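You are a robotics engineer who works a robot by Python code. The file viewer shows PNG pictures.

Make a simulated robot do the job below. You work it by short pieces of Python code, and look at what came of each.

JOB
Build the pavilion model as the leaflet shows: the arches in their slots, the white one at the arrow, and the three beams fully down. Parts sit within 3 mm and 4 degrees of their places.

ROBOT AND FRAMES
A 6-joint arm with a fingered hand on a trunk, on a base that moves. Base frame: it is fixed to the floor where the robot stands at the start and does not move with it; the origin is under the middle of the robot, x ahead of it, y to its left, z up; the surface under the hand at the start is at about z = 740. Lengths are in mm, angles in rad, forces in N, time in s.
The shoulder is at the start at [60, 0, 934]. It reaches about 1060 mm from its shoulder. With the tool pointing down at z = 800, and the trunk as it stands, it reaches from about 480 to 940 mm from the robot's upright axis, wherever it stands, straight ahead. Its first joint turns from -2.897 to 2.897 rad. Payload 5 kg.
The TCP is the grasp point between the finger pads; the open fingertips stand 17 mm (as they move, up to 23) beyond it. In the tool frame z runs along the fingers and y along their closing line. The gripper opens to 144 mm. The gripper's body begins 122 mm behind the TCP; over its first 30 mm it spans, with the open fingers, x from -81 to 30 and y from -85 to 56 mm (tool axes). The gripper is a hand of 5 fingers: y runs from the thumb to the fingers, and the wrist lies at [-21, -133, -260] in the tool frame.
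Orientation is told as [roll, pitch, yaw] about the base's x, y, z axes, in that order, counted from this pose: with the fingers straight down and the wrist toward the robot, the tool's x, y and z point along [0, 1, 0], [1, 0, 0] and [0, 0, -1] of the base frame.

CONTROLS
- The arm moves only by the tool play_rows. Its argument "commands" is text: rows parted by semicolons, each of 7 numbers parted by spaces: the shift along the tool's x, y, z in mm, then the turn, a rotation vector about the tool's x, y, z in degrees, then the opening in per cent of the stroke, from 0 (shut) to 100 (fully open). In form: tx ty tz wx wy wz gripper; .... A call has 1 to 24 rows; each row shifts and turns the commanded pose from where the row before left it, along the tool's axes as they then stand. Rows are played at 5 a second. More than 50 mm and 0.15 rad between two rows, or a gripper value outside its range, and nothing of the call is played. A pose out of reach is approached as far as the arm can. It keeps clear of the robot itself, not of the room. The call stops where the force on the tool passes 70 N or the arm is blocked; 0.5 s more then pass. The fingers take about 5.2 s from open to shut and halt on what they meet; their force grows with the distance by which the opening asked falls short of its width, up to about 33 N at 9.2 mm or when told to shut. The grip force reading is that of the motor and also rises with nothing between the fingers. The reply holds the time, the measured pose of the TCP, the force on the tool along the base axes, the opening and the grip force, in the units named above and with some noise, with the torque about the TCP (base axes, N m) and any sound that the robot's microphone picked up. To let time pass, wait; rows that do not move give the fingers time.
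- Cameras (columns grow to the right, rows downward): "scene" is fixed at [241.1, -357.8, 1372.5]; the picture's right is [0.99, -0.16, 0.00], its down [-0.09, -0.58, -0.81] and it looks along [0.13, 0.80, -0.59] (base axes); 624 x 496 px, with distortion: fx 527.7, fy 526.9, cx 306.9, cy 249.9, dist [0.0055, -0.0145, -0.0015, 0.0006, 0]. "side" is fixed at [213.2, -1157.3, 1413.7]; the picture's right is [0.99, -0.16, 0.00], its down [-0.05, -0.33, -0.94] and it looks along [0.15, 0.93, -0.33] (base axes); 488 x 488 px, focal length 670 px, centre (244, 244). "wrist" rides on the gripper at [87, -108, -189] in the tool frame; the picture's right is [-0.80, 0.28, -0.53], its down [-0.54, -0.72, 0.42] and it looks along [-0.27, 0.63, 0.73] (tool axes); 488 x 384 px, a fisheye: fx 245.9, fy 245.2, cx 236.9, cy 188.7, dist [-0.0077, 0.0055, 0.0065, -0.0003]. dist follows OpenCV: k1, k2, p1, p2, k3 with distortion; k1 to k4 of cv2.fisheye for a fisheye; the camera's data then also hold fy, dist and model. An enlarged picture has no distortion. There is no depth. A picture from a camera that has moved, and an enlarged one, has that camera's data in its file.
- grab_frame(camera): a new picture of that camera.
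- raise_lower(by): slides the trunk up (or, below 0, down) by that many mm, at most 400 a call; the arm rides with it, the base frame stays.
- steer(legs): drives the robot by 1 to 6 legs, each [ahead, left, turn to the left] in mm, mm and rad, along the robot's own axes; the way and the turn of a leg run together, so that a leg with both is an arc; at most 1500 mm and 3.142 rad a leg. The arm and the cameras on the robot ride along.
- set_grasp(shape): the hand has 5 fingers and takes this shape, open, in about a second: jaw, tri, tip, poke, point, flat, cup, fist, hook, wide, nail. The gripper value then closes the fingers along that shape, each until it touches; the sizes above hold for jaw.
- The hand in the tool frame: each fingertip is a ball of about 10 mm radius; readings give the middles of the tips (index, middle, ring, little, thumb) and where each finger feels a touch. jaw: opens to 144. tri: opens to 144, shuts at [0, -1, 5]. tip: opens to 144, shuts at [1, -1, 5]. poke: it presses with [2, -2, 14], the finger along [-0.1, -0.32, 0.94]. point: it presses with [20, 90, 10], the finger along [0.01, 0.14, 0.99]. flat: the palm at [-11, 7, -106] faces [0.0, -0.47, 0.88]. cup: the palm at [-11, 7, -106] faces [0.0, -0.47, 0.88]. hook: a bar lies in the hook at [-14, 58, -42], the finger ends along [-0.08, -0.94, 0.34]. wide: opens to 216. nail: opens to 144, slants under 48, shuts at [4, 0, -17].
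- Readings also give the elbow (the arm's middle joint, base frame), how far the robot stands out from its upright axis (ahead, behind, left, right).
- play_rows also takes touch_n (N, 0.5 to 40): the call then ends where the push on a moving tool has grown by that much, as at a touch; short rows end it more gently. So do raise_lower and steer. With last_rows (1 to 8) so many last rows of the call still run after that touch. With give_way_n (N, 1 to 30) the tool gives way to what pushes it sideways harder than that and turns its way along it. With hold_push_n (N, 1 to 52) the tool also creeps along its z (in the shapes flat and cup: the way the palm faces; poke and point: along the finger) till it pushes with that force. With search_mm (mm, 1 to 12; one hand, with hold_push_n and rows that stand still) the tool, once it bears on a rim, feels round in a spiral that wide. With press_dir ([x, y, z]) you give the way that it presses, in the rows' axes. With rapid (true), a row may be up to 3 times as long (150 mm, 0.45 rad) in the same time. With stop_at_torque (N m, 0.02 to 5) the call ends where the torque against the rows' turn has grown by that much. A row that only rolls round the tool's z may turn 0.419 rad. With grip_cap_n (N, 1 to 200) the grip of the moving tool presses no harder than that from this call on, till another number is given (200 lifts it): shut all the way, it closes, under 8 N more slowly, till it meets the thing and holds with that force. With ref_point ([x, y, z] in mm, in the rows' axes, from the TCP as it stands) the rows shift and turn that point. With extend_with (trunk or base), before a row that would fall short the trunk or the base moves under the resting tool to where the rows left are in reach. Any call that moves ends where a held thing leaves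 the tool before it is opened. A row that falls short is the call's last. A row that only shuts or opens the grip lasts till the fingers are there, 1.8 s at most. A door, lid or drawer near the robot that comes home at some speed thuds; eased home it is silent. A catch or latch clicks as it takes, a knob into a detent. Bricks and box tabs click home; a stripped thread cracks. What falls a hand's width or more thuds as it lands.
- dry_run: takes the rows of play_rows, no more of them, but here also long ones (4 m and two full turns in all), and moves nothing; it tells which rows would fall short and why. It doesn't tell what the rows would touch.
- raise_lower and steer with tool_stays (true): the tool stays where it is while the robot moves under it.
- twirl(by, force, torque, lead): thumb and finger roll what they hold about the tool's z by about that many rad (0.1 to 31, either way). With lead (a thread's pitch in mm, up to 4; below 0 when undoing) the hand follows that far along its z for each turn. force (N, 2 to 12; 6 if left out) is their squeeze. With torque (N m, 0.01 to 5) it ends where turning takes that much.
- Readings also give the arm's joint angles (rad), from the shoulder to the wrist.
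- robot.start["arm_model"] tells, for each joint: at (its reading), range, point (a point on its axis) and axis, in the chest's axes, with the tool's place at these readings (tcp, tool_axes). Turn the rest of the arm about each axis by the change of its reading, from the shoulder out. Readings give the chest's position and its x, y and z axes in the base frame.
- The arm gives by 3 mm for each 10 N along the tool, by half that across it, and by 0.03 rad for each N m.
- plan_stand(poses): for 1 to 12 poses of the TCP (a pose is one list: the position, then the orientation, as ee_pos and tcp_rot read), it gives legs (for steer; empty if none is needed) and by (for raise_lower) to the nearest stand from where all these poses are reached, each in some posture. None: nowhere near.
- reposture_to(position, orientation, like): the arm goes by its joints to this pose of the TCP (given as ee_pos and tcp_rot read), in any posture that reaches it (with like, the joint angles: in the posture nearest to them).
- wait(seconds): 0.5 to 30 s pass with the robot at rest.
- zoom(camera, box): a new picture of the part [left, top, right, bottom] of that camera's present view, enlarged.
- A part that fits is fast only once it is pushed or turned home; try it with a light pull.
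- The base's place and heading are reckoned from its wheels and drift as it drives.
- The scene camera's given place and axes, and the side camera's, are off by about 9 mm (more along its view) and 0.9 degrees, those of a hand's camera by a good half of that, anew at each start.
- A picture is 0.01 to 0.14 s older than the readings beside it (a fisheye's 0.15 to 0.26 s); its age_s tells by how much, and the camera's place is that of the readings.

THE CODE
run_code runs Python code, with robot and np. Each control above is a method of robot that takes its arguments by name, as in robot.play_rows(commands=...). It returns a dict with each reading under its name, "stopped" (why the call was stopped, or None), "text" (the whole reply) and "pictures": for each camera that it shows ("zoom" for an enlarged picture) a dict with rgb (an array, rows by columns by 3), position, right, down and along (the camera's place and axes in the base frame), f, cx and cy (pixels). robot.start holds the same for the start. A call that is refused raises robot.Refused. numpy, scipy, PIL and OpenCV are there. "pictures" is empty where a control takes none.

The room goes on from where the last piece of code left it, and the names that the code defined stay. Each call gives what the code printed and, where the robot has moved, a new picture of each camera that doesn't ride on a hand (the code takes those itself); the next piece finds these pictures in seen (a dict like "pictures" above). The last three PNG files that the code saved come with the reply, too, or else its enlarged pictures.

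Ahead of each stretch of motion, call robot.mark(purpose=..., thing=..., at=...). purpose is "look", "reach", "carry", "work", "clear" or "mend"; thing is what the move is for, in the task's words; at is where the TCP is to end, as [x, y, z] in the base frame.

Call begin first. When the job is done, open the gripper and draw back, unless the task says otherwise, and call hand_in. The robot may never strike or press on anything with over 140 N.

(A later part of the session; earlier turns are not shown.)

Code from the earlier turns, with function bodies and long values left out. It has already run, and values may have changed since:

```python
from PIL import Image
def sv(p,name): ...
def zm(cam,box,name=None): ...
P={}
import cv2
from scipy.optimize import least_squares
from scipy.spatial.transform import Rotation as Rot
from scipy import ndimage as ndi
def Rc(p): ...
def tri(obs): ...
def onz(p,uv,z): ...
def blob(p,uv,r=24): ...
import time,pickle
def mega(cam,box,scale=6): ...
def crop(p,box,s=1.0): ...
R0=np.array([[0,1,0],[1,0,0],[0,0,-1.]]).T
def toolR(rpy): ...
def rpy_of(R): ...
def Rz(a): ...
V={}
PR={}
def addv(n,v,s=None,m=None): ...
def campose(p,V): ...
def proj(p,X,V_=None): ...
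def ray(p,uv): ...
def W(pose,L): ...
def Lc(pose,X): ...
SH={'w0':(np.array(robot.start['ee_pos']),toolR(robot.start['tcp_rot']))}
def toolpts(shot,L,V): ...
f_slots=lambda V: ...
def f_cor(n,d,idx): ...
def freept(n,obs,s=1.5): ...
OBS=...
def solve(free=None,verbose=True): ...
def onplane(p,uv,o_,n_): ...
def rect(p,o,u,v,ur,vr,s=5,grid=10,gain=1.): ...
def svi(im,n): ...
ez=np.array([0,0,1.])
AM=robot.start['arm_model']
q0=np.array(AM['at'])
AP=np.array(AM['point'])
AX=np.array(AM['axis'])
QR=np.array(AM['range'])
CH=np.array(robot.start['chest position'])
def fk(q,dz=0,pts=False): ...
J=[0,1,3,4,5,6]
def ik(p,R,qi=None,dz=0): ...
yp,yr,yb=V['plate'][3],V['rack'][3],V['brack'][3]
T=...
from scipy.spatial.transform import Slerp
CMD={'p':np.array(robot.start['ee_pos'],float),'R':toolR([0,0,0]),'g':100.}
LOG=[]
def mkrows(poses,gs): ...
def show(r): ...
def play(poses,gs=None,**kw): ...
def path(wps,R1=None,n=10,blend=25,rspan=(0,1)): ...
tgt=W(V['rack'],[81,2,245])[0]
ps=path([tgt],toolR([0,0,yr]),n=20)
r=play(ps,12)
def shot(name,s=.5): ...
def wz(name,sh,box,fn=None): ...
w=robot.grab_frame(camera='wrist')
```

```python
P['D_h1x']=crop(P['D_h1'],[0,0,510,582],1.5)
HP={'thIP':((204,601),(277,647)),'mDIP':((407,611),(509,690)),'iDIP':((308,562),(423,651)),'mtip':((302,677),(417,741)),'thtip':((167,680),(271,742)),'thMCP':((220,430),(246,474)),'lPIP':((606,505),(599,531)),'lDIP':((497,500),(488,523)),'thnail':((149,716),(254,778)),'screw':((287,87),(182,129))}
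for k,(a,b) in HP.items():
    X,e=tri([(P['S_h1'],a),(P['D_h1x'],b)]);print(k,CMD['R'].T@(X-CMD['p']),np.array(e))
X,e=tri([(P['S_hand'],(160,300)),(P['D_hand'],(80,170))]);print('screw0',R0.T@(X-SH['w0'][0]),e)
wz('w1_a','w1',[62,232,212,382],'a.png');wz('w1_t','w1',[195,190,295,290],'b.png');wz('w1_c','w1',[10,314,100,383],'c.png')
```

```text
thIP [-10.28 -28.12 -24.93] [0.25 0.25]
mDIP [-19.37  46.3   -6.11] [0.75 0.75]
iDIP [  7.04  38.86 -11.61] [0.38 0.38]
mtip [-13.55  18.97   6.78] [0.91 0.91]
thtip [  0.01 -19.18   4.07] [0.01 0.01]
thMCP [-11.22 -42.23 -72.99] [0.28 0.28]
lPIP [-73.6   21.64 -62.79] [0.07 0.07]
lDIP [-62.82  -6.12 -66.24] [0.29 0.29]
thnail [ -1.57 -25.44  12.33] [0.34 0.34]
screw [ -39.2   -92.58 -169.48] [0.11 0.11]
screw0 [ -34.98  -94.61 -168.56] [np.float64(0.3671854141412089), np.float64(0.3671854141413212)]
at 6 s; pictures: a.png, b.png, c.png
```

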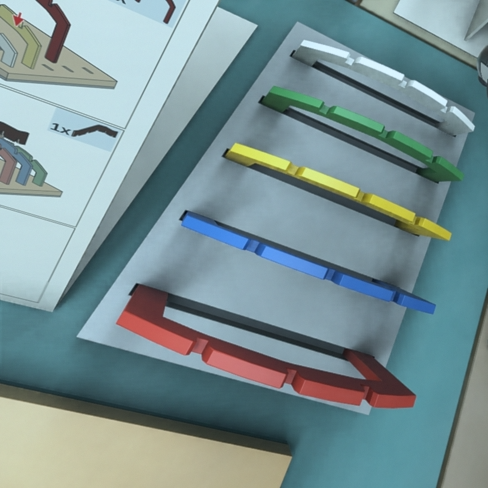

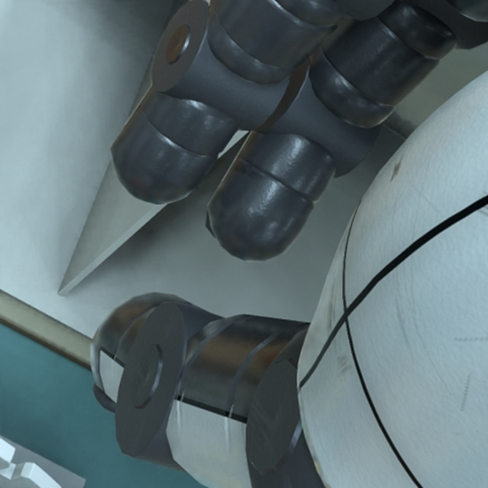

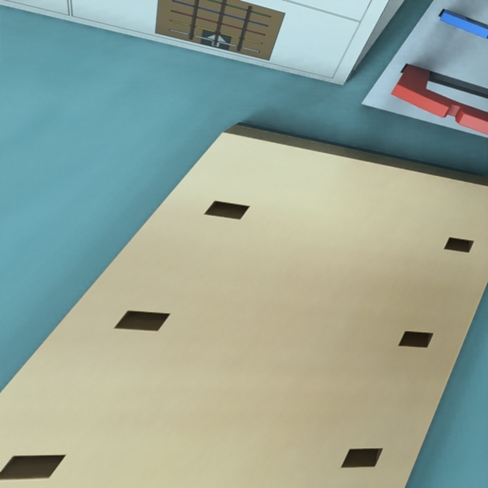

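```python
HE_t=np.array([87.3,-107.8,-188.3]);HE_R=Rc({'right':[-0.797,0.285,-0.532],'down':[-0.542,-0.726,0.423],'along':[-0.266,0.626,0.733]})
def toolpose(sh,V):
    s=V[sh];t,R=SH[sh];return t+s[:3],Rot.from_rotvec(s[3:]).as_matrix()@R
_RC={}
def campose(p,V):
    c=V[p['cam']]
    if p['cam']=='wrist':
        t,Rt=toolpose(p['shot'],V);o=t+Rt@HE_t;R=Rt@HE_R
    else:
        if p['cam'] not in _RC: _RC[p['cam']]=(np.array(p['position'],float),Rc(p))
        o,R=_RC[p['cam']]
    return o+R@c[:3],R@Rot.from_rotvec(c[3:]).as_matrix()
addv('adim',[82,64,5,2.9,44,14]) # outer, inner, thick, notch half, notch y, depth
addv('atop',[38,23.2,13.7,8.4,2.7,0.2],[2,2,2,2,2,.01]);addv('ain',[50,39,37,28])
PR['adim']=(V['adim'].copy(),np.ones(6));PR['ain']=(V['ain'].copy(),np.ones(4)*2)
addv('aleg',[92,0,0],[5,3,5]) # white height, chamfer width, chamfer height
DH={'white':0,'green':12,'yellow':24,'blue':36,'red':48}
def arch_poly(n,V):
    o,i,t,h,ny,d=V['adim'];a=V['atop'];b=V['ain'];H=V['aleg'][0]+DH[n];cw,chh=V['aleg'][1]+1e-3,V['aleg'][2]+1e-3;nb=10.95+d;fl=2.5
    half=[(h,-d),(h,-4),(h+fl,-a[5]),(22,-a[4]),(ny-h-fl,-a[3]),(ny-h,-13.5),(ny-h,-nb),(ny+h,-nb),(ny+h,-16.5),(ny+h+fl,-a[2]),(i,-a[1]),(o,-a[0]),(o,-H+chh),(o-cw,-H),(i+cw,-H),(i,-H+chh),(i,-b[0]),(ny+h,-b[1]),(ny-h,-b[2]),(h,-b[3])]
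    return np.array(half+[(-y,z) for y,z in half[::-1]]),t
def poseR(v): return Rot.from_euler('xyz',v[3:6]).as_matrix()
# prism: (origin, R with local x the extrusion axis, polygon in (y,z), thickness)
GEO={}
for n in DH: GEO[n]=lambda V,n=n:(V[n][:3],poseR(V[n]),*arch_poly(n,V))
ZX=np.array([[0,1,0],[0,0,1],[1,0,0.]])
def boxg(n,d,h): return lambda V:(V[n][:3]-[0,0,h/2],Rz(V[n][3])@ZX,np.array([[-1,1],[1,1],[1,-1],[-1,-1]])*V[d][-2:],h)
GEO['plate']=boxg('plate','pdim',16);GEO['rack']=boxg('rack','rdim',14);GEO['brack']=boxg('brack','bdim',14)
addv('sdim',[2.8,9.4])
def edges(n,V):
    if n=='slots':
        c=np.array([[(i-2)*V['pdim'][0],s*V['pdim'][1],0] for s in (1,-1) for i in range(5)]);q=np.array([[-1,1,0],[1,1,0],[1,-1,0],[-1,-1,0]])*np.r_[V['sdim'],0]
        return W(V['plate'],(c[:,None]+q).reshape(-1,3)),W(V['plate'],(c[:,None]+np.roll(q,-1,0)).reshape(-1,3))
    o,R,pl,t=GEO[n](V);m=len(pl)
    F=np.c_[np.full(m,t/2),pl]@R.T+o;B=np.c_[np.full(m,-t/2),pl]@R.T+o
    if n in('plate','rack','brack'): return F,np.roll(F,-1,0)
    return np.r_[F,B,F],np.r_[np.roll(F,-1,0),np.roll(B,-1,0),B]
def inpoly(pl,q):
    a=pl[None];b=np.roll(pl,-1,0)[None];y=q[:,0:1];z=q[:,1:2]
    with np.errstate(all='ignore'):
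        c=((a[...,1]>z)!=(b[...,1]>z))&(y<(b[...,0]-a[...,0])*(z-a[...,1])/(b[...,1]-a[...,1])+a[...,0])
    return c.sum(1)%2==1
def hidden(X,cam,occ,V):
    h=np.zeros(len(X),bool)
    for n in occ:
        o,R,pl,t=GEO[n](V);x=(X-o)@R;d=(cam-o)@R-x;d/=np.linalg.norm(d,axis=1)[:,None]
        for u in np.linspace(-t/2+.03,t/2-.03,7):
            s=(u-x[:,0])/d[:,0];h|=(s>.02)&inpoly(pl,(x+d*s[:,None])[:,1:])
        for s in (.3,1,3,8,20):
            y=x+d*s;h|=(abs(y[:,0])<t/2-1e-3)&inpoly(pl,y[:,1:])
    return h
CAPS=[((0,-15,4),(2,-26,-25),15),((2,-26,-25),(3,-40,-73),18),((3,-40,-73),(5,-50,-130),25),((12,15,5),(17,36,-10),14),((17,36,-10),(18,48,-45),15),((-13,15,6),(-9,43,-6),14),((-9,43,-6),(-5,60,-40),15),((-40,-10,-70),(-45,30,-60),25),((-60,-10,-70),(-65,25,-62),18)]
def handhid(X,cam,tp):
    t,R=tp;h=np.zeros(len(X),bool);d=cam-X;d/=np.linalg.norm(d,axis=1)[:,None]
    for a,b,r in CAPS:
        for u in np.linspace(0,1,6):
            c=t+R@(np.array(a)*(1-u)+np.array(b)*u);s=np.maximum(((c-X)*d).sum(1),0);h|=np.linalg.norm(X+d*s[:,None]-c,axis=1)<r
    return h
def measure(k,n,occ,rng=5,step=8,thr=4,tp=None,sel=None):
    p=P[k];A,B=edges(n,V);cam,Rm=campose(p,V);ok=((A-cam)@Rm[:,2]>20)&((B-cam)@Rm[:,2]>20)
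    a,b=proj(p,A),proj(p,B);L=np.linalg.norm(b-a,axis=1);I=[];T=[]
    ne=len(A) if n in('slots','plate','rack','brack') else len(A)*2//3
    for e in range(ne):
        if not ok[e] or L[e]<9 or L[e]>5000: continue
        m=max(1,int((L[e]-8)/step));tt=(4+(np.arange(m)+.5)/m*(L[e]-8))/L[e];I+=[e]*m;T+=list(tt)
    if not I: return None
    I=np.array(I);T=np.array(T);X=A[I]+(B[I]-A[I])*T[:,None];uv=proj(p,X);H,Wd=p['rgb'].shape[:2]
    g=(uv[:,0]>rng+8)&(uv[:,0]<Wd-rng-10)&(uv[:,1]>rng+8)&(uv[:,1]<H-rng-10)
    if sel is not None: g&=sel(X)
    I,T,X,uv=I[g],T[g],X[g],uv[g]
    if len(I)==0: return None
    g=~hidden(X,cam,occ,V)
    if tp is None and p['cam']=='wrist': tp=toolpose(p['shot'],V)
    if tp is None and 'shot' in p: tp=toolpose(p['shot'],V)
    if tp is not None: g&=~handhid(X,cam,tp)
    I,T,X,uv=I[g],T[g],X[g],uv[g]
    if len(I)==0: return None
    tg=((b-a)/np.maximum(L,1e-9)[:,None])[I];nr=np.c_[-tg[:,1],tg[:,0]]
    ss=np.arange(-rng-3,rng+3.01,.25);al=np.arange(-2,2.1,1)
    q=(uv[:,None,None]+nr[:,None,None]*ss[None,:,None,None]+tg[:,None,None]*al[None,None,:,None]).astype(np.float32)
    pr=cv2.remap(p['rgb'].astype(np.float32),q[...,0].reshape(len(I),-1),q[...,1].reshape(len(I),-1),cv2.INTER_CUBIC).reshape(len(I),len(ss),len(al),3).mean(2)
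    gr=np.linalg.norm(ndi.gaussian_filter1d(pr,3,axis=1,order=1),axis=2)*4
    pk=(gr>=np.roll(gr,1,1))&(gr>np.roll(gr,-1,1))&(abs(ss)<=rng)&(gr>thr)
    sc=np.where(pk,np.sqrt(gr)*np.exp(-.5*(ss/(rng*.7))**2),0);j=sc.argmax(1);r_=np.arange(len(I));g=(sc.max(1)>0)&(gr[r_,j]>.35*gr.max(1));j=np.clip(j,1,len(ss)-2)
    y0,y1,y2=gr[r_,j-1],gr[r_,j],gr[r_,j+1];off=ss[j]+.25*.5*(y0-y2)/np.minimum(y0-2*y1+y2,-1e-9)
    if not g.any(): return None
    return dict(k=k,n=n,I=I[g],T=T[g],uv=(uv+nr*off[:,None])[g],nr=nr[g])
def eres(m,V,cache=None):
    if cache is not None and m['n'] in cache: A,B=cache[m['n']]
    else:
        A,B=edges(m['n'],V)
        if cache is not None: cache[m['n']]=(A,B)
    X=A[m['I']]+(B[m['I']]-A[m['I']])*m['T'][:,None];return ((proj(P[m['k']],X,V)-m['uv'])*m['nr']).sum(1)
def solve2(ms,names,obs=(),extra=(),verbose=True,sig=.6):
    ms=[m for m in ms if m];sz=[len(V[n]) for n in names];ix=np.cumsum([0]+sz)
    def un(x): U=dict(V);U.update({n:x[ix[i]:ix[i+1]] for i,n in enumerate(names)});return U
    def rob(r): return np.sign(r)*np.sqrt(np.log1p(r*r))
    def res(x):
        U=un(x);c={};r=[rob(eres(m,U,c)/sig) for m in ms]+[((proj(P[k],f(U),U)-np.array(uv))/s).ravel() for k,f,uv,s in obs]
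        return np.concatenate(r+[(U[n]-PR[n][0])/PR[n][1] for n in names if n in PR]+[np.atleast_1d(e(U)) for e in extra])
    s=least_squares(res,np.concatenate([V[n] for n in names]),x_scale='jac',max_nfev=25,ftol=1e-5)
    V.update(un(s.x));sd=np.sqrt(abs(np.diag(np.linalg.pinv(s.jac.T@s.jac,hermitian=True,rcond=1e-17))))
    if verbose:
        with np.printoptions(precision=4):
            for i,n in enumerate(names): print(n,V[n],'+-',sd[ix[i]:ix[i+1]])
        print([(m['k'],m['n'],len(m['I']),round(float(np.median(abs(eres(m,V)))),2)) for m in ms])
def overlay(k,ns,occ,fn=None,s=1,box=None):
    p=P[k];p=crop(p,box or [0,0,p['rgb'].shape[1],p['rgb'].shape[0]],s);im=p['rgb'].copy();cam,Rm=campose(p,V)
    for n in ns:
        A,B=edges(n,V);X=np.concatenate([np.linspace(a,b,max(2,int(np.linalg.norm(b-a)*1.2))) for a,b in zip(A,B)]);X=X[~hidden(X,cam,occ,V)&((X-cam)@Rm[:,2]>20)]
        for u,v in np.round(proj(p,X)).astype(int):
            if 0<=u<im.shape[1] and 0<=v<im.shape[0]: im[v,u]=(255,0,255)
    if fn: svi(im,fn)
    return im
OBS+=[('w1_a',f_cor('rack','rdim',[0,3,1]),[(76,337),(367,415),(297,22)],1.2),('w1_a',lambda V:np.array([V['redL'],V['redR']]),[(116,322),(414,407)],1.5)]
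ft1=np.array(LOG[0][2]['fingertips'])
HOBS=[OBS[-4],OBS[-3],('S_h1',lambda V:toolpts('w1',ft1[[1,4]],V),[(302,677),(167,680)],4),('D_h1x',lambda V:toolpts('w1',ft1[[0,1,4]],V),[(353,717),(417,741),(275,745)],4),('w1_t',lambda V:toolpts('w1',ft1[[0,1]],V),[(161,153),(255,213)],3)]
OBS+=HOBS[2:]
solve()
for n,x,l in [('red',-80,.047),('blue',-40,.047),('yellow',0,.047),('green',40,.035),('white',80,.03)]:
    X=Lc(V['rack'],V[n+'R'])[0];addv(n,[*W(V['rack'],[X[0]+2.5+38*l,0,X[2]+38])[0],0,l,V['rack'][3]])
AR=list(DH)
overlay('S_arch',AR+['rack'],AR+['rack'],'a.png');overlay('w1_a',AR+['rack'],AR+['rack'],'b.png',2);
```

```text
cost 24.296887808119045 235
scene [ 6.9697  0.9684 -5.5523  0.0012  0.0039 -0.0016] +- [1.8619 1.124  2.4564 0.0012 0.0021 0.0018]
side [-3.6869 -2.1376 -8.7046  0.0038  0.0031 -0.0039] +- [3.3917 1.7246 4.6056 0.001  0.0022 0.0014]
wrist [ 1.6829 -1.6677 15.1031  0.0005  0.0022  0.002 ] +- [0.8246 0.7942 1.0553 0.0027 0.0027 0.0026]
w0 [-0.019  -0.1079  0.1209 -0.0011 -0.0005 -0.0001] +- [0.4609 0.4637 0.4426 0.0018 0.0018 0.0017]
plate [400.8172 235.249  762.9996   0.4082] +- [0.8926 0.8769 1.0452 0.0024]
pdim [ 40.1304  73.2018 110.0115 105.1064] +- [0.1266 0.2364 0.3648 0.3686]
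rack [641.9103 280.9873 758.9937   0.3952] +- [0.8103 0.8895 1.039  0.0026]
rdim [104.9526  94.8957] +- [0.4093 0.3278]
brack [254.8466 547.5131 758.1004   0.3363] +- [1.4397 2.2732 1.4549 0.0029]
bdim [ 70.0015 115.1244] +- [0.3081 0.6111]
redR [600.9022 174.9777 847.0166] +- [0.7196 0.8608 0.8568]
blueR [637.6543 190.3253 834.8542] +- [0.797  0.9868 0.9558]
yellowR [674.0573 205.4539 822.5435] +- [0.8285 1.003  0.9734]
greenR [710.1037 220.3798 810.9415] +- [0.8939 1.0624 1.0102]
whiteR [746.4838 235.4381 799.125 ] +- [1.1179 1.5159 1.2152]
redL [538.1146 326.5244 846.6386] +- [0.71   0.8007 0.8599]
w1 [ 0.0023  0.1467 -0.1513  0.0007  0.0006 -0.0001] +- [0.4691 0.4717 0.4448 0.0019 0.0018 0.0017]
adim [82.  64.   5.   2.9 44.  14. ] +- [1. 1. 1. 1. 1. 1.]
atop [38.  23.2 13.7  8.4  2.7  0.2] +- [2.   2.   2.   2.   2.   0.01]
ain [50. 39. 37. 28.] +- [2. 2. 2. 2.]
aleg [92.  0.  0.] +- [5. 3. 5.]
sdim [  16.5089 -114.01  ] +- [0. 0.]
at 6 s; pictures: a.png, b.png
```

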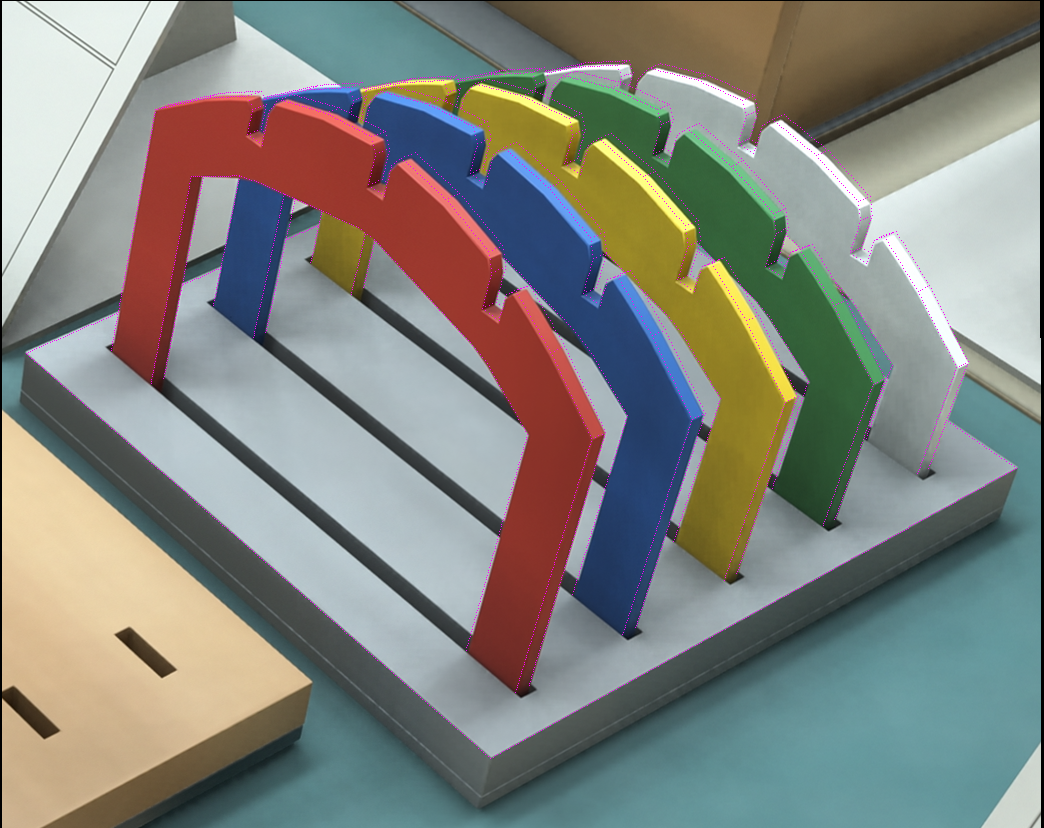

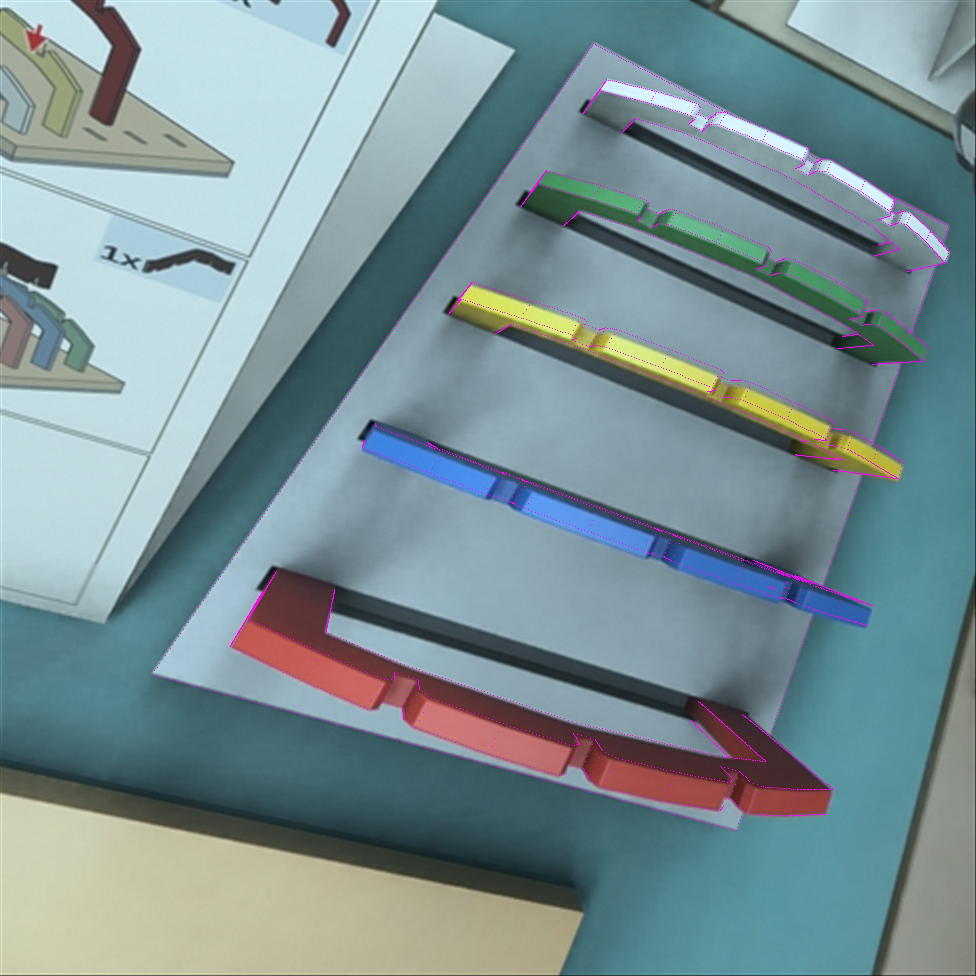

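```python
addv('sdim',[2.8,9.4],1);addv('rise',np.zeros(5),3);addv('aflare',[2.5,4,10,10],2)
addv('atop',[38,23.2,13.7,8.4,2.7,0.2,10.95],[.01,2,2,2,2,.01,1])
def arch_poly(n,V):
    o,i,t,h,ny,d=V['adim'];a=V['atop'];b=V['ain'];H=V['aleg'][0]+DH[n];cw,chh=V['aleg'][1]+1e-3,V['aleg'][2]+1e-3;nb=a[6]+d;fl,f0,f1,f2=V['aflare']
    half=np.array([(h,-d),(h,-f0),(h+fl,-a[5]),(22,-a[4]),(ny-h-fl,-a[3]),(ny-h,-nb+f1),(ny-h,-nb),(ny+h,-nb),(ny+h,-nb+f2),(ny+h+fl,-a[2]),(i,-a[1]),(o,-a[0]),(o,-H+chh),(o-cw,-H),(i+cw,-H),(i,-H+chh),(i,-b[0]),(ny+h,-b[1]),(ny-h,-b[2]),(h,-b[3])])
    m=np.ones(20);m[12:16]=0;half[:,1]-=m*V['rise'][AR.index(n)]*(half[:,0]/82)**2
    return np.r_[half,half[::-1]*[-1,1]],t
for n in AR: PR[n]=(V[n].copy(),np.array([5,5,5,.1,.1,.1]))
t0=time.time()
for it,rng in enumerate((6,4,3)):
    MA=[measure(k,n,AR+['rack'],rng=rng,step=12) for k in ('S_arch','D_arch','w0_arch','w1_a') for n in AR+['rack']]
    MP=[measure(k,n,[],rng=rng,step=7 if n=='slots' else 25) for k in ('S_base','D_base','w0_base','w1_c') for n in ('slots','plate')]
    solve2(MA+MP,AR+['rise','adim','atop','ain','aflare','sdim']+(['scene','side','wrist','w0','w1','plate','pdim','rack','rdim','brack','bdim'] if it else []),obs=HOBS+OBS[9:11],verbose=it==2)
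print(time.time()-t0)
for n in AR: print(n,Lc(V['rack'],V[n][:3]),np.degrees(V[n][3:]-[0,0,V['rack'][3]]))
overlay('S_arch',AR+['rack'],AR+['rack'],'a.png',2,[500,40,1020,500]);
```

```text
white [717.6925 311.9758 835.5622   0.0011   0.026    0.3947] +- [0.5529 0.5725 0.6351 0.0012 0.0019 0.0022]
green [681.274  296.8616 847.4875  -0.0001   0.0303   0.3947] +- [0.5179 0.5397 0.6182 0.0011 0.0015 0.0021]
yellow [644.7076 281.5819 859.5385   0.0007   0.0307   0.3949] +- [0.4957 0.5176 0.6037 0.0009 0.0011 0.0019]
blue [608.4781 266.4953 871.5724   0.0001   0.0348   0.3946] +- [0.4879 0.5069 0.5904 0.0008 0.0009 0.0019]
red [572.4572 251.4833 883.4878  -0.0001   0.0398   0.3945] +- [0.4948 0.5085 0.579  0.0007 0.0007 0.0019]
rise [-2.0473 -2.1078 -2.1248 -2.0741 -2.104 ] +- [0.1809 0.1752 0.1694 0.1655 0.1648]
adim [81.8987 64.2187  4.8782  2.9566 44.0143 13.2642] +- [0.1798 0.1417 0.0216 0.0276 0.101  0.1206]
atop [37.9999 23.4473 13.3704  8.7153  2.7907  0.2003 10.9556] +- [0.01   0.0857 0.2907 0.244  0.1086 0.01   0.0969]
ain [49.1153 38.2465 35.365  25.8235] +- [0.1237 0.1262 0.1085 0.1308]
aflare [ 1.9832  3.6819 10.9575  7.7932] +- [0.503  1.4861 0.8797 0.889 ]
sdim [2.7539 9.4364] +- [0.0149 0.0433]
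scene [ 7.0362  1.7307 -4.8494  0.0021  0.0041 -0.0016] +- [1.457  0.6405 1.8445 0.0003 0.0015 0.0011]
side [-3.7753 -2.9121 -6.8583  0.0036  0.0032 -0.0029] +- [2.823  0.6995 3.4362 0.0003 0.0018 0.0007]
wrist [ 1.7422 -2.346  15.3711 -0.0023  0.0021 -0.0003] +- [0.4916 0.5045 0.6663 0.0017 0.0016 0.0019]
w0 [-0.1439 -0.1422  0.3031 -0.0021 -0.0024 -0.0002] +- [0.4379 0.4345 0.3615 0.0014 0.0014 0.0014]
w1 [ 0.1738  0.2302 -0.2616  0.0003  0.0033 -0.0001] +- [0.4473 0.4413 0.3616 0.0015 0.0014 0.0014]
plate [400.6413 234.2639 764.3761   0.4075] +- [0.6707 0.635  0.7287 0.0019]
pdim [ 40.0194  73.0283 109.9834 104.9726] +- [0.0884 0.1643 0.2423 0.2309]
rack [641.426  280.3061 760.3355   0.3949] +- [0.5038 0.5215 0.7297 0.0019]
rdim [104.9666  95.0105] +- [0.2346 0.2082]
brack [255.1418 545.5402 759.7237   0.3357] +- [1.0906 1.6558 1.0304 0.0026]
bdim [ 69.8025 114.9171] +- [0.2624 0.4695]
[('S_arch', 'white', 106, 0.29), ('S_arch', 'green', 121, 0.13), ('S_arch', 'yellow', 144, 0.17), ('S_arch', 'blue', 180, 0.18), ('S_arch', 'red', 219, 0.15), ('S_arch', 'rack', 122, 0.07), ('D_arch', 'white', 60, 0.22), ('D_arch', 'green', 65, 0.15), ('D_arch', 'yellow', 93, 0.18), ('D_arch', 'blue', 112, 0.13), ('D_arch', 'red', 142, 0.17), ('D_arch', 'rack', 81, 0.05), ('w0_arch', 'white', 55, 0.11), ('w0_arch', 'green', 55, 0.09), ('w0_arch', 'yellow', 67, 0.12), ('w0_arch', 'blue', 71, 0.11), ('w0_arch', 'red', 82, 0.13), ('w0_arch', 'rack', 67, 0.07), ('w1_a', 'white', 24, 0.11), ('w1_a', 'green', 29, 0.09), ('w1_a', 'yellow', 34, 0.13), ('w1_a', 'blue', 40, 0.16), ('w1_a', 'red', 58, 0.1), ('w1_a', 'rack', 85, 0.05), ('S_base', 'slots', 160, 0.08), ('S_base', 'plate', 109, 0.06), ('D_base', 'slots', 72, 0.05), ('D_base', 'plate', 65, 0.08), ('w0_base', 'slots', 47, 0.06), ('w0_base',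 'plate', 47, 0.1), ('w1_c', 'slots', 50, 0.06), ('w1_c', 'plate', 43, 0.08)]
10.295708894729614
white [[82.58 -0.11 75.23]] [ 0.06  1.49 -0.01]
green [[43.15 -0.05 87.15]] [-0.    1.74 -0.01]
yellow [[ 3.52 -0.08 99.2 ]] [ 0.04  1.76 -0.  ]
blue [[-35.73  -0.07 111.24]] [ 0.    2.   -0.01]
red [[-74.75  -0.07 123.15]] [-0.01  2.28 -0.02]
at 6 s; pictures: a.png
```

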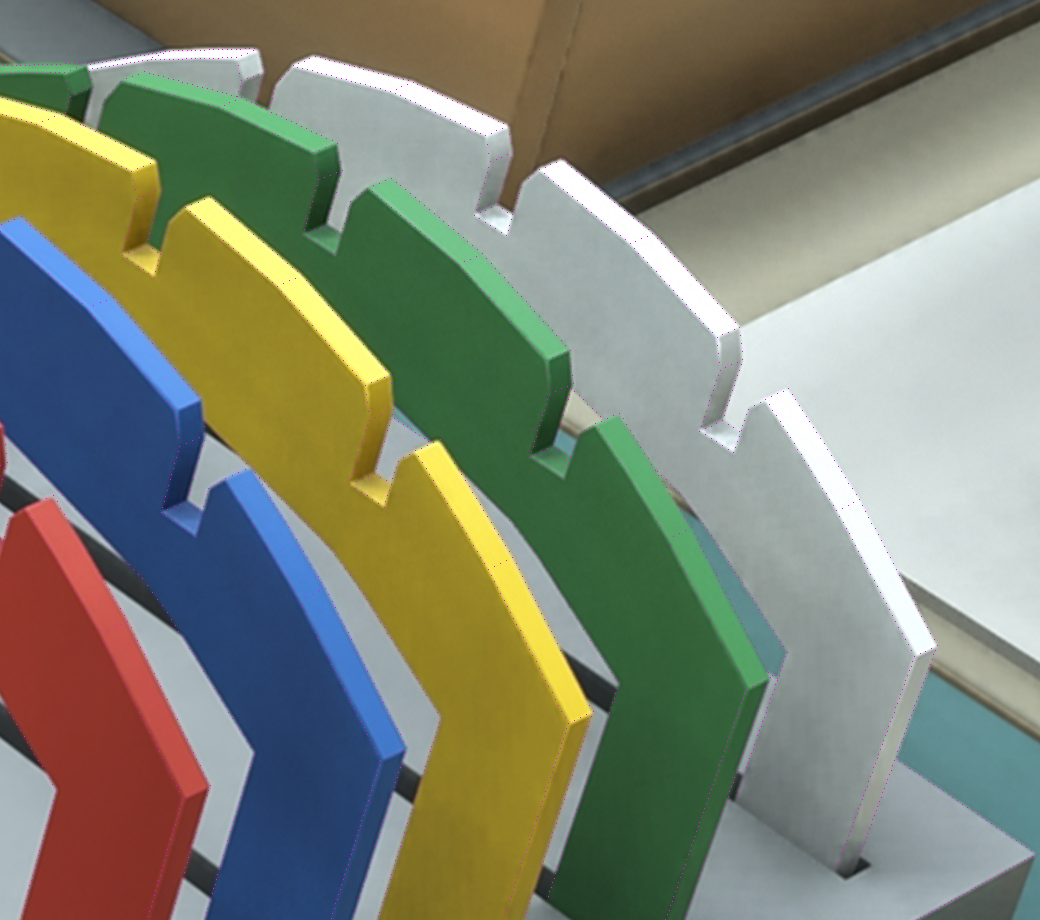

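```python
t1,R1=toolpose('w1',V)
for k,(a,b) in HP.items():
    X,e=tri([(P['S_h1'],a),(P['D_h1x'],b)]);print(k,R1.T@(X-t1),np.array(e))
X,e=tri([(P['w1_t'],(149,376)),(P['D_h1x'],(202,645))]);print('IP+',R1.T@(X-t1),e)
X,e=tri([(P['w1_t'],(149,376)),(P['S_h1'],(113,585))]);print('IP+',R1.T@(X-t1),e)
sv(crop(P['D_h1'],[90,330,400,560],3.2),'a.png');sv(crop(P['S_h1'],[70,460,450,760],2.6),'b.png')
for f in 'ab':
    im=np.array(Image.open(f+'.png'));svi((255*(im/255.)**.6).astype(np.uint8),f+'.png')
```

```text
thIP [-11.68 -30.51 -26.25] [0.31 0.31]
mDIP [-20.77  43.73  -7.7 ] [0.73 0.73]
iDIP [  5.57  36.36 -13.11] [0.37 0.37]
mtip [-14.98  16.53   5.22] [0.93 0.93]
thtip [ -1.48 -21.53   2.61] [0.06 0.06]
thMCP [-12.54 -44.65 -74.06] [0.2 0.2]
lPIP [-74.73  18.93 -64.14] [0.03 0.03]
lDIP [-63.98  -8.73 -67.5 ] [0.22 0.22]
thnail [ -3.08 -27.77  10.84] [0.29 0.29]
screw [ -40.17  -95.   -170.01] [0.01 0.01]
IP+ [ 11.61 -34.84 -22.81] [np.float64(0.7283495656785972), np.float64(0.7283495656787289)]
IP+ [ 11.41 -34.55 -22.25] [np.float64(0.704151631656299), np.float64(0.7041516316563774)]
at 6 s; pictures: a.png, b.png
```

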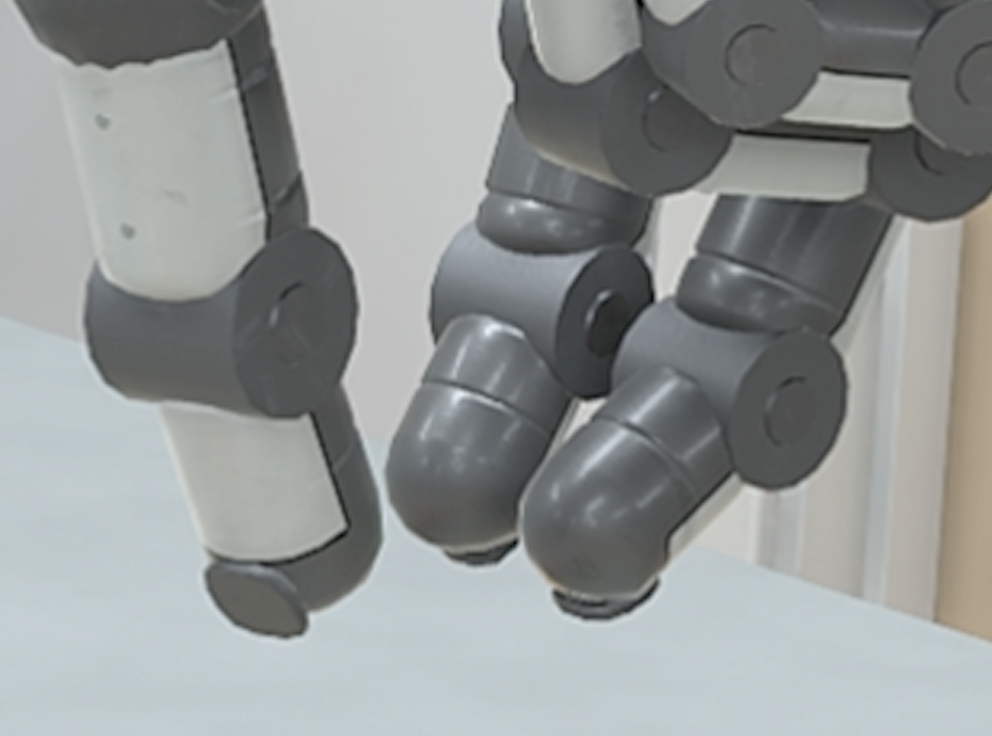

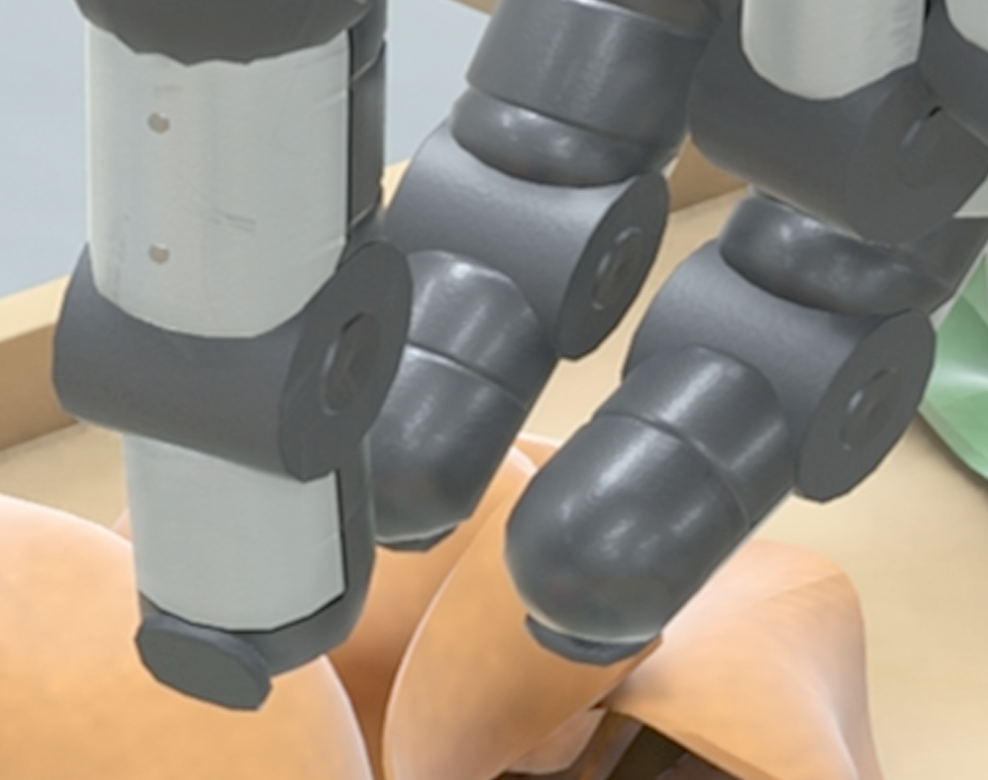

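```python
r=robot.raise_lower(by=-120);CMD['p']=CMD['p']+[0,0,-120];LOG.append((CMD['p'].copy(),CMD['R'].copy(),r));print(r['text']);print(CMD['p'])
shot('w2')
def pix(cam,X):
    X=np.atleast_2d(X)
    if cam=='wrist':
        V['_n']=np.zeros(6);SH['_n']=(CMD['p'],CMD['R']);o,R=campose({'cam':'wrist','shot':'_n'},V);Y=(X-o)@R
        rr=np.hypot(Y[:,0],Y[:,1]);th=np.arctan2(rr,Y[:,2]);td=th*(1-.0077*th**2+.0055*th**4+.0065*th**6-.0003*th**8)
        return np.c_[245.9*td*Y[:,0]/rr+236.9,245.2*td*Y[:,1]/rr+188.7]
    f,cx,cy={'scene':(527.7,306.9,249.9),'side':(670.,244.,244.)}[cam];return proj(dict(cam=cam,f=f,cx=cx,cy=cy),X)
def view(name,cam,X,sh=None,mg=8,fn=None,minsz=80):
    uv=pix(cam,X);lo=uv.min(0)-mg;hi=uv.max(0)+mg;S=np.array({'scene':(624,496),'side':(488,488),'wrist':(488,384)}[cam])
    sz=np.maximum(hi-lo,{'scene':(104,82),'side':(81,81),'wrist':(minsz,minsz)}[cam])
    if cam=='wrist': sz[:]=min(sz.max(),380)
    sz=np.ceil(sz);lo=np.clip(np.round((lo+hi-sz)/2),0,S-sz-1);box=[int(v) for v in (*lo,*(lo+sz))]
    if cam=='wrist': return wz(name,sh,box,fn)
    P[name]=mega(cam,box)
    if sh: P[name]['shot']=sh
    if fn: sv(P[name],fn)
    return P[name]
view('w2_a','wrist',W(V['rack'],[[-10,95,0],[105,95,0],[105,-95,0],[0,-95,60]]),'w2',fn='a.png')
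view('w2_t','wrist',np.r_[toolpts('w2',ft1[[0,1,4]],V),[V['white'][:3]]],'w2',mg=18,fn='b.png')
view('S2','scene',np.r_[toolpts('w2',ft1[[0,1,4]],V),[V['white'][:3]]],'w2',mg=20,fn='c.png');view('D2','side',np.r_[toolpts('w2',ft1[[0,1,4]],V),[V['white'][:3]]],'w2',mg=20);
```

```text
t: 8.0
ee_pos: [716.6, 314.6, 883.6]
tcp_rot: [0.003, 0.003, 0.397]
wrist_force: [-0.5, 0.1, -0.2]
wrist_torque: [0.0, 0.03, -0.02]
gripper_width: 18.0
gripper_force: 0.0
shape: tri
fingertips: [[11.4, 18.3, 4.8], [-13.0, 19.1, 5.8], [-34.7, -10.2, -78.9], [-51.6, -11.1, -87.9], [-0.3, -19.8, 3.9]]
joint angles: [-0.421, 0.424, 0.0, 1.18, -0.295, 1.044, -0.25]
elbow: [227.6, 72.1, 1118.7]
trunk travel left (down, up): [-223.0, 367.0]
robot x, y, heading: [2.6, -1.0, 0.004]
stands out: [795.0, 319.0, 367.0, 319.0]
chest position: [1.3, 2.3, 814.3]
chest axes: [[1.0, 0.0, -0.0012], [0.0, 1.0, -0.0012], [0.0012, 0.0012, 1.0]]
[716.64 315.3  882.58]
at 8 s; pictures: scene, side, a.png, b.png, c.png
```

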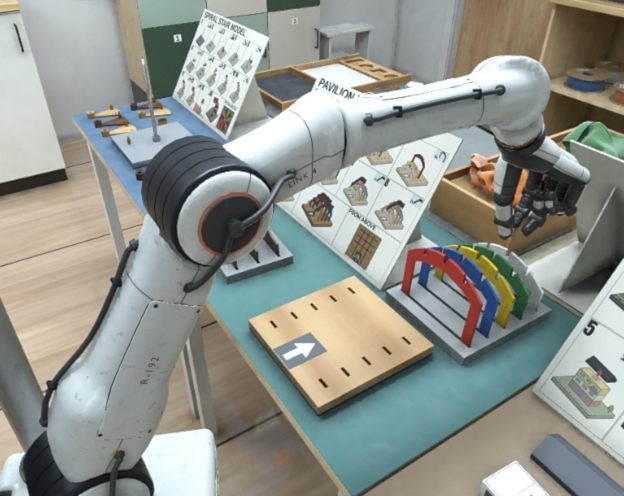

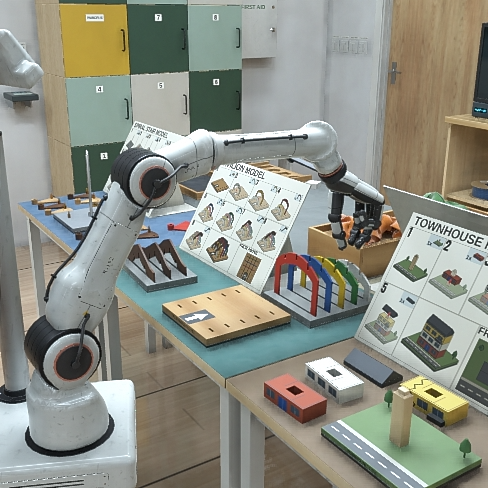

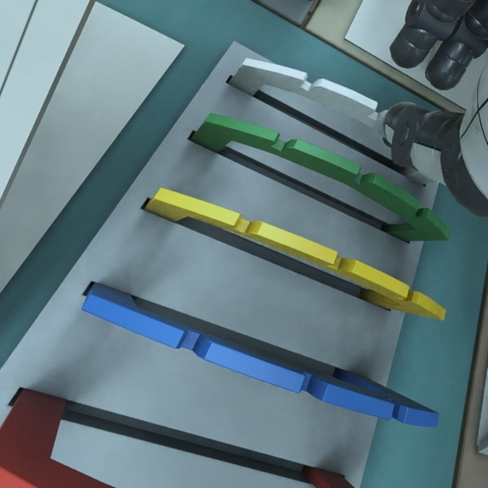

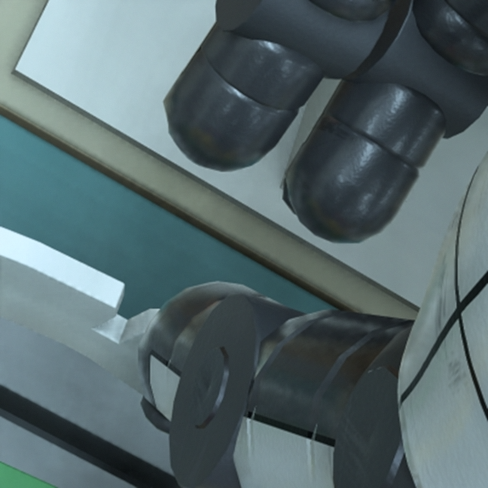

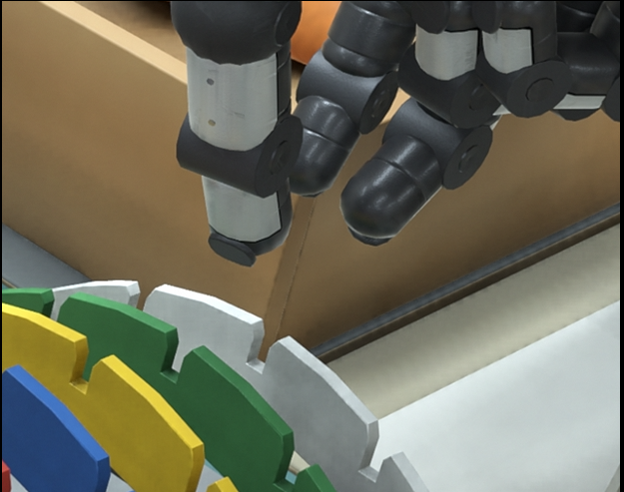

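```python
for sh,rr,k in (('w0',robot.start,'w0_base'),('w1',LOG[0][2],'w1_a'),('w2',LOG[1][2],'w2_a')):
    SH[sh]=(np.array(rr['ee_pos']),toolR(rr['tcp_rot']));p=P[k]
    print(SH[sh][1].T@(p['position']-SH[sh][0]),np.round(SH[sh][1].T@Rc(p),4).T.tolist())
for it,rng in enumerate((8,4,3)):
    M2=[measure('w2_a',n,AR+['rack'],rng=rng,step=12) for n in AR+['rack']]
    solve2(M2,['w2'],verbose=it==2)
HOBS+=[('S2',lambda V:toolpts('w2',ft1[[1,4]],V),[(375,203),(249,213)],3),('w2_t',lambda V:toolpts('w2',ft1[[0,1]],V),[(228,108),(346,183)],3)]
solve2(MA+MP+M2,AR+['adim','sdim','scene','side','wrist','w0','w1','w2','plate','pdim','rack','rdim','brack','bdim'],obs=HOBS+OBS[9:11])
for k,f,uv,s in HOBS: print(k,np.round(proj(P[k],f(V))-np.array(uv),1).tolist())
def tipsov(k,sh,tips,fn,s=1.5):
    p=P[k];p=crop(p,[0,0,p['rgb'].shape[1],p['rgb'].shape[0]],s);im=(255*(p['rgb']/255.)**.7).astype(np.uint8);cam,_=campose(p,V)
    for c in toolpts(sh,np.array(tips)[[0,1,4]],V):
        d=c-cam;d/=np.linalg.norm(d);a=np.cross(d,ez);a/=np.linalg.norm(a);b=np.cross(d,a);th=np.linspace(0,6.283,120)[:,None]
        for u,v in np.round(proj(p,c+10*(a*np.cos(th)+b*np.sin(th)))).astype(int):
            if 0<=u<im.shape[1] and 0<=v<im.shape[0]: im[v,u]=(255,255,0)
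    svi(im,fn)
tipsov('S2','w2',ft1,'a.png');tipsov('D2','w2',ft1,'b.png',2);tipsov('w2_t','w2',ft1,'c.png')
```

```text
[  88.4  -108.37 -187.19] [[-0.7967, 0.2832, -0.5339], [-0.5422, -0.7253, 0.4243], [-0.2671, 0.6275, 0.7314]]
[  88.57 -106.25 -186.42] [[-0.7962, 0.2855, -0.5334], [-0.543, -0.7261, 0.4219], [-0.2668, 0.6255, 0.7332]]
[  89.25 -107.6  -188.41] [[-0.7957, 0.2827, -0.5356], [-0.5423, -0.7263, 0.4223], [-0.2697, 0.6265, 0.7313]]
w2 [-0.3314  0.1404 -0.5031 -0.0002 -0.0013 -0.0007] +- [0.071  0.1413 0.0975 0.001  0.0009 0.0004]
[('w2_a', 'white', 24, 0.14), ('w2_a', 'green', 48, 0.06), ('w2_a', 'yellow', 54, 0.1), ('w2_a', 'blue', 64, 0.14), ('w2_a', 'red', 11, 0.14), ('w2_a', 'rack', 56, 0.05)]
white [717.8054 311.4945 835.5111   0.001    0.026    0.394 ] +- [0.4087 0.4183 0.4519 0.0011 0.0018 0.002 ]
green [681.403  296.4314 847.4131  -0.0005   0.0304   0.3938] +- [0.3998 0.3956 0.4466 0.001  0.0013 0.0019]
yellow [644.8115 281.1517 859.4855   0.0004   0.0308   0.3941] +- [0.3961 0.3843 0.4432 0.0008 0.001  0.0018]
blue [608.5663 266.0868 871.5191   0.0002   0.0344   0.3942] +- [0.3974 0.3848 0.4405 0.0007 0.0008 0.0017]
red [572.545  251.1024 883.4334  -0.0002   0.0396   0.3939] +- [0.4028 0.3965 0.4406 0.0006 0.0007 0.0017]
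adim [81.8794 64.2036  4.8817  2.9587 44.007  13.2625] +- [0.0671 0.0539 0.0171 0.0219 0.0421 0.046 ]
sdim [2.7528 9.4337] +- [0.0138 0.0388]
scene [ 6.764   1.8421 -4.8035  0.002   0.0047 -0.0013] +- [1.2919 0.5538 0.8523 0.0003 0.0014 0.0011]
side [-4.5351 -2.8038 -6.8115  0.0036  0.0038 -0.0027] +- [2.6206 0.618  1.2876 0.0003 0.0016 0.0006]
wrist [ 1.077  -2.0867 15.8916 -0.0019  0.0044 -0.    ] +- [0.3888 0.4002 0.4244 0.0015 0.0014 0.0017]
w0 [-0.2347 -0.3527  0.7336 -0.001  -0.001   0.0001] +- [0.3372 0.4022 0.3069 0.0013 0.0012 0.0011]
w1 [ 0.7117  0.709  -0.6937  0.0001  0.0015 -0.0005] +- [0.3101 0.3513 0.3048 0.0013 0.0012 0.0011]
w2 [-0.4412 -0.248   0.0063 -0.0003 -0.0001 -0.0003] +- [0.3096 0.3404 0.3059 0.0014 0.0013 0.0012]
plate [400.7725 234.0045 764.3116   0.407 ] +- [0.4482 0.565  0.4677 0.0017]
pdim [ 40.0122  73.0076 109.9642 104.9435] +- [0.0322 0.0704 0.087  0.0875]
rack [641.5453 279.8726 760.2909   0.3943] +- [0.406  0.3905 0.4623 0.0017]
rdim [104.9509  94.9807] +- [0.0906 0.0753]
brack [255.4965 545.2595 759.6566   0.3352] +- [0.7076 1.5453 0.8596 0.0025]
bdim [ 69.7895 114.8708] +- [0.2197 0.4077]
[('S_arch', 'white', 106, 0.27), ('S_arch', 'green', 121, 0.14), ('S_arch', 'yellow', 144, 0.17), ('S_arch', 'blue', 180, 0.17), ('S_arch', 'red', 219, 0.15), ('S_arch', 'rack', 122, 0.07), ('D_arch', 'white', 60, 0.22), ('D_arch', 'green', 65, 0.14), ('D_arch', 'yellow', 93, 0.18), ('D_arch', 'blue', 112, 0.15), ('D_arch', 'red', 142, 0.18), ('D_arch', 'rack', 81, 0.06), ('w0_arch', 'white', 55, 0.11), ('w0_arch', 'green', 55, 0.09), ('w0_arch', 'yellow', 67, 0.12), ('w0_arch', 'blue', 71, 0.11), ('w0_arch', 'red', 82, 0.13), ('w0_arch', 'rack', 67, 0.08), ('w1_a', 'white', 24, 0.11), ('w1_a', 'green', 29, 0.06), ('w1_a', 'yellow', 34, 0.12), ('w1_a',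 'blue', 40, 0.15), ('w1_a', 'red', 58, 0.11), ('w1_a', 'rack', 85, 0.06), ('S_base', 'slots', 160, 0.08), ('S_base', 'plate', 109, 0.06), ('D_base', 'slots', 72, 0.05), ('D_base', 'plate', 65, 0.09), ('w0_base', 'slots', 47, 0.07), ('w0_base', 'plate', 47, 0.1), ('w1_c', 'slots', 50, 0.06), ('w1_c', 'plate', 43, 0.07), ('w2_a', 'white', 24, 0.11), ('w2_a', 'green', 48, 0.08), ('w2_a', 'yellow', 54, 0.08), ('w2_a', 'blue', 64, 0.11), ('w2_a', 'red', 11, 0.13), ('w2_a', 'rack', 56, 0.03)]
S_hand [[7.6, -7.1], [8.3, -5.7], [8.9, -3.4], [-4.4, 2.7], [-4.6, -6.2]]
D_hand [[1.1, 0.0], [2.2, 6.0], [-5.5, 0.5]]
S_h1 [[2.8, -7.4], [0.4, -0.7]]
D_h1x [[0.6, 0.1], [0.0, 0.3], [-2.3, -1.9]]
w1_t [[1.1, 2.5], [-1.1, -1.1]]
S2 [[1.1, 1.9], [-0.7, 5.2]]
w2_t [[0.0, 2.2], [-2.8, -2.1]]
at 8 s; pictures: a.png, b.png, c.png
```

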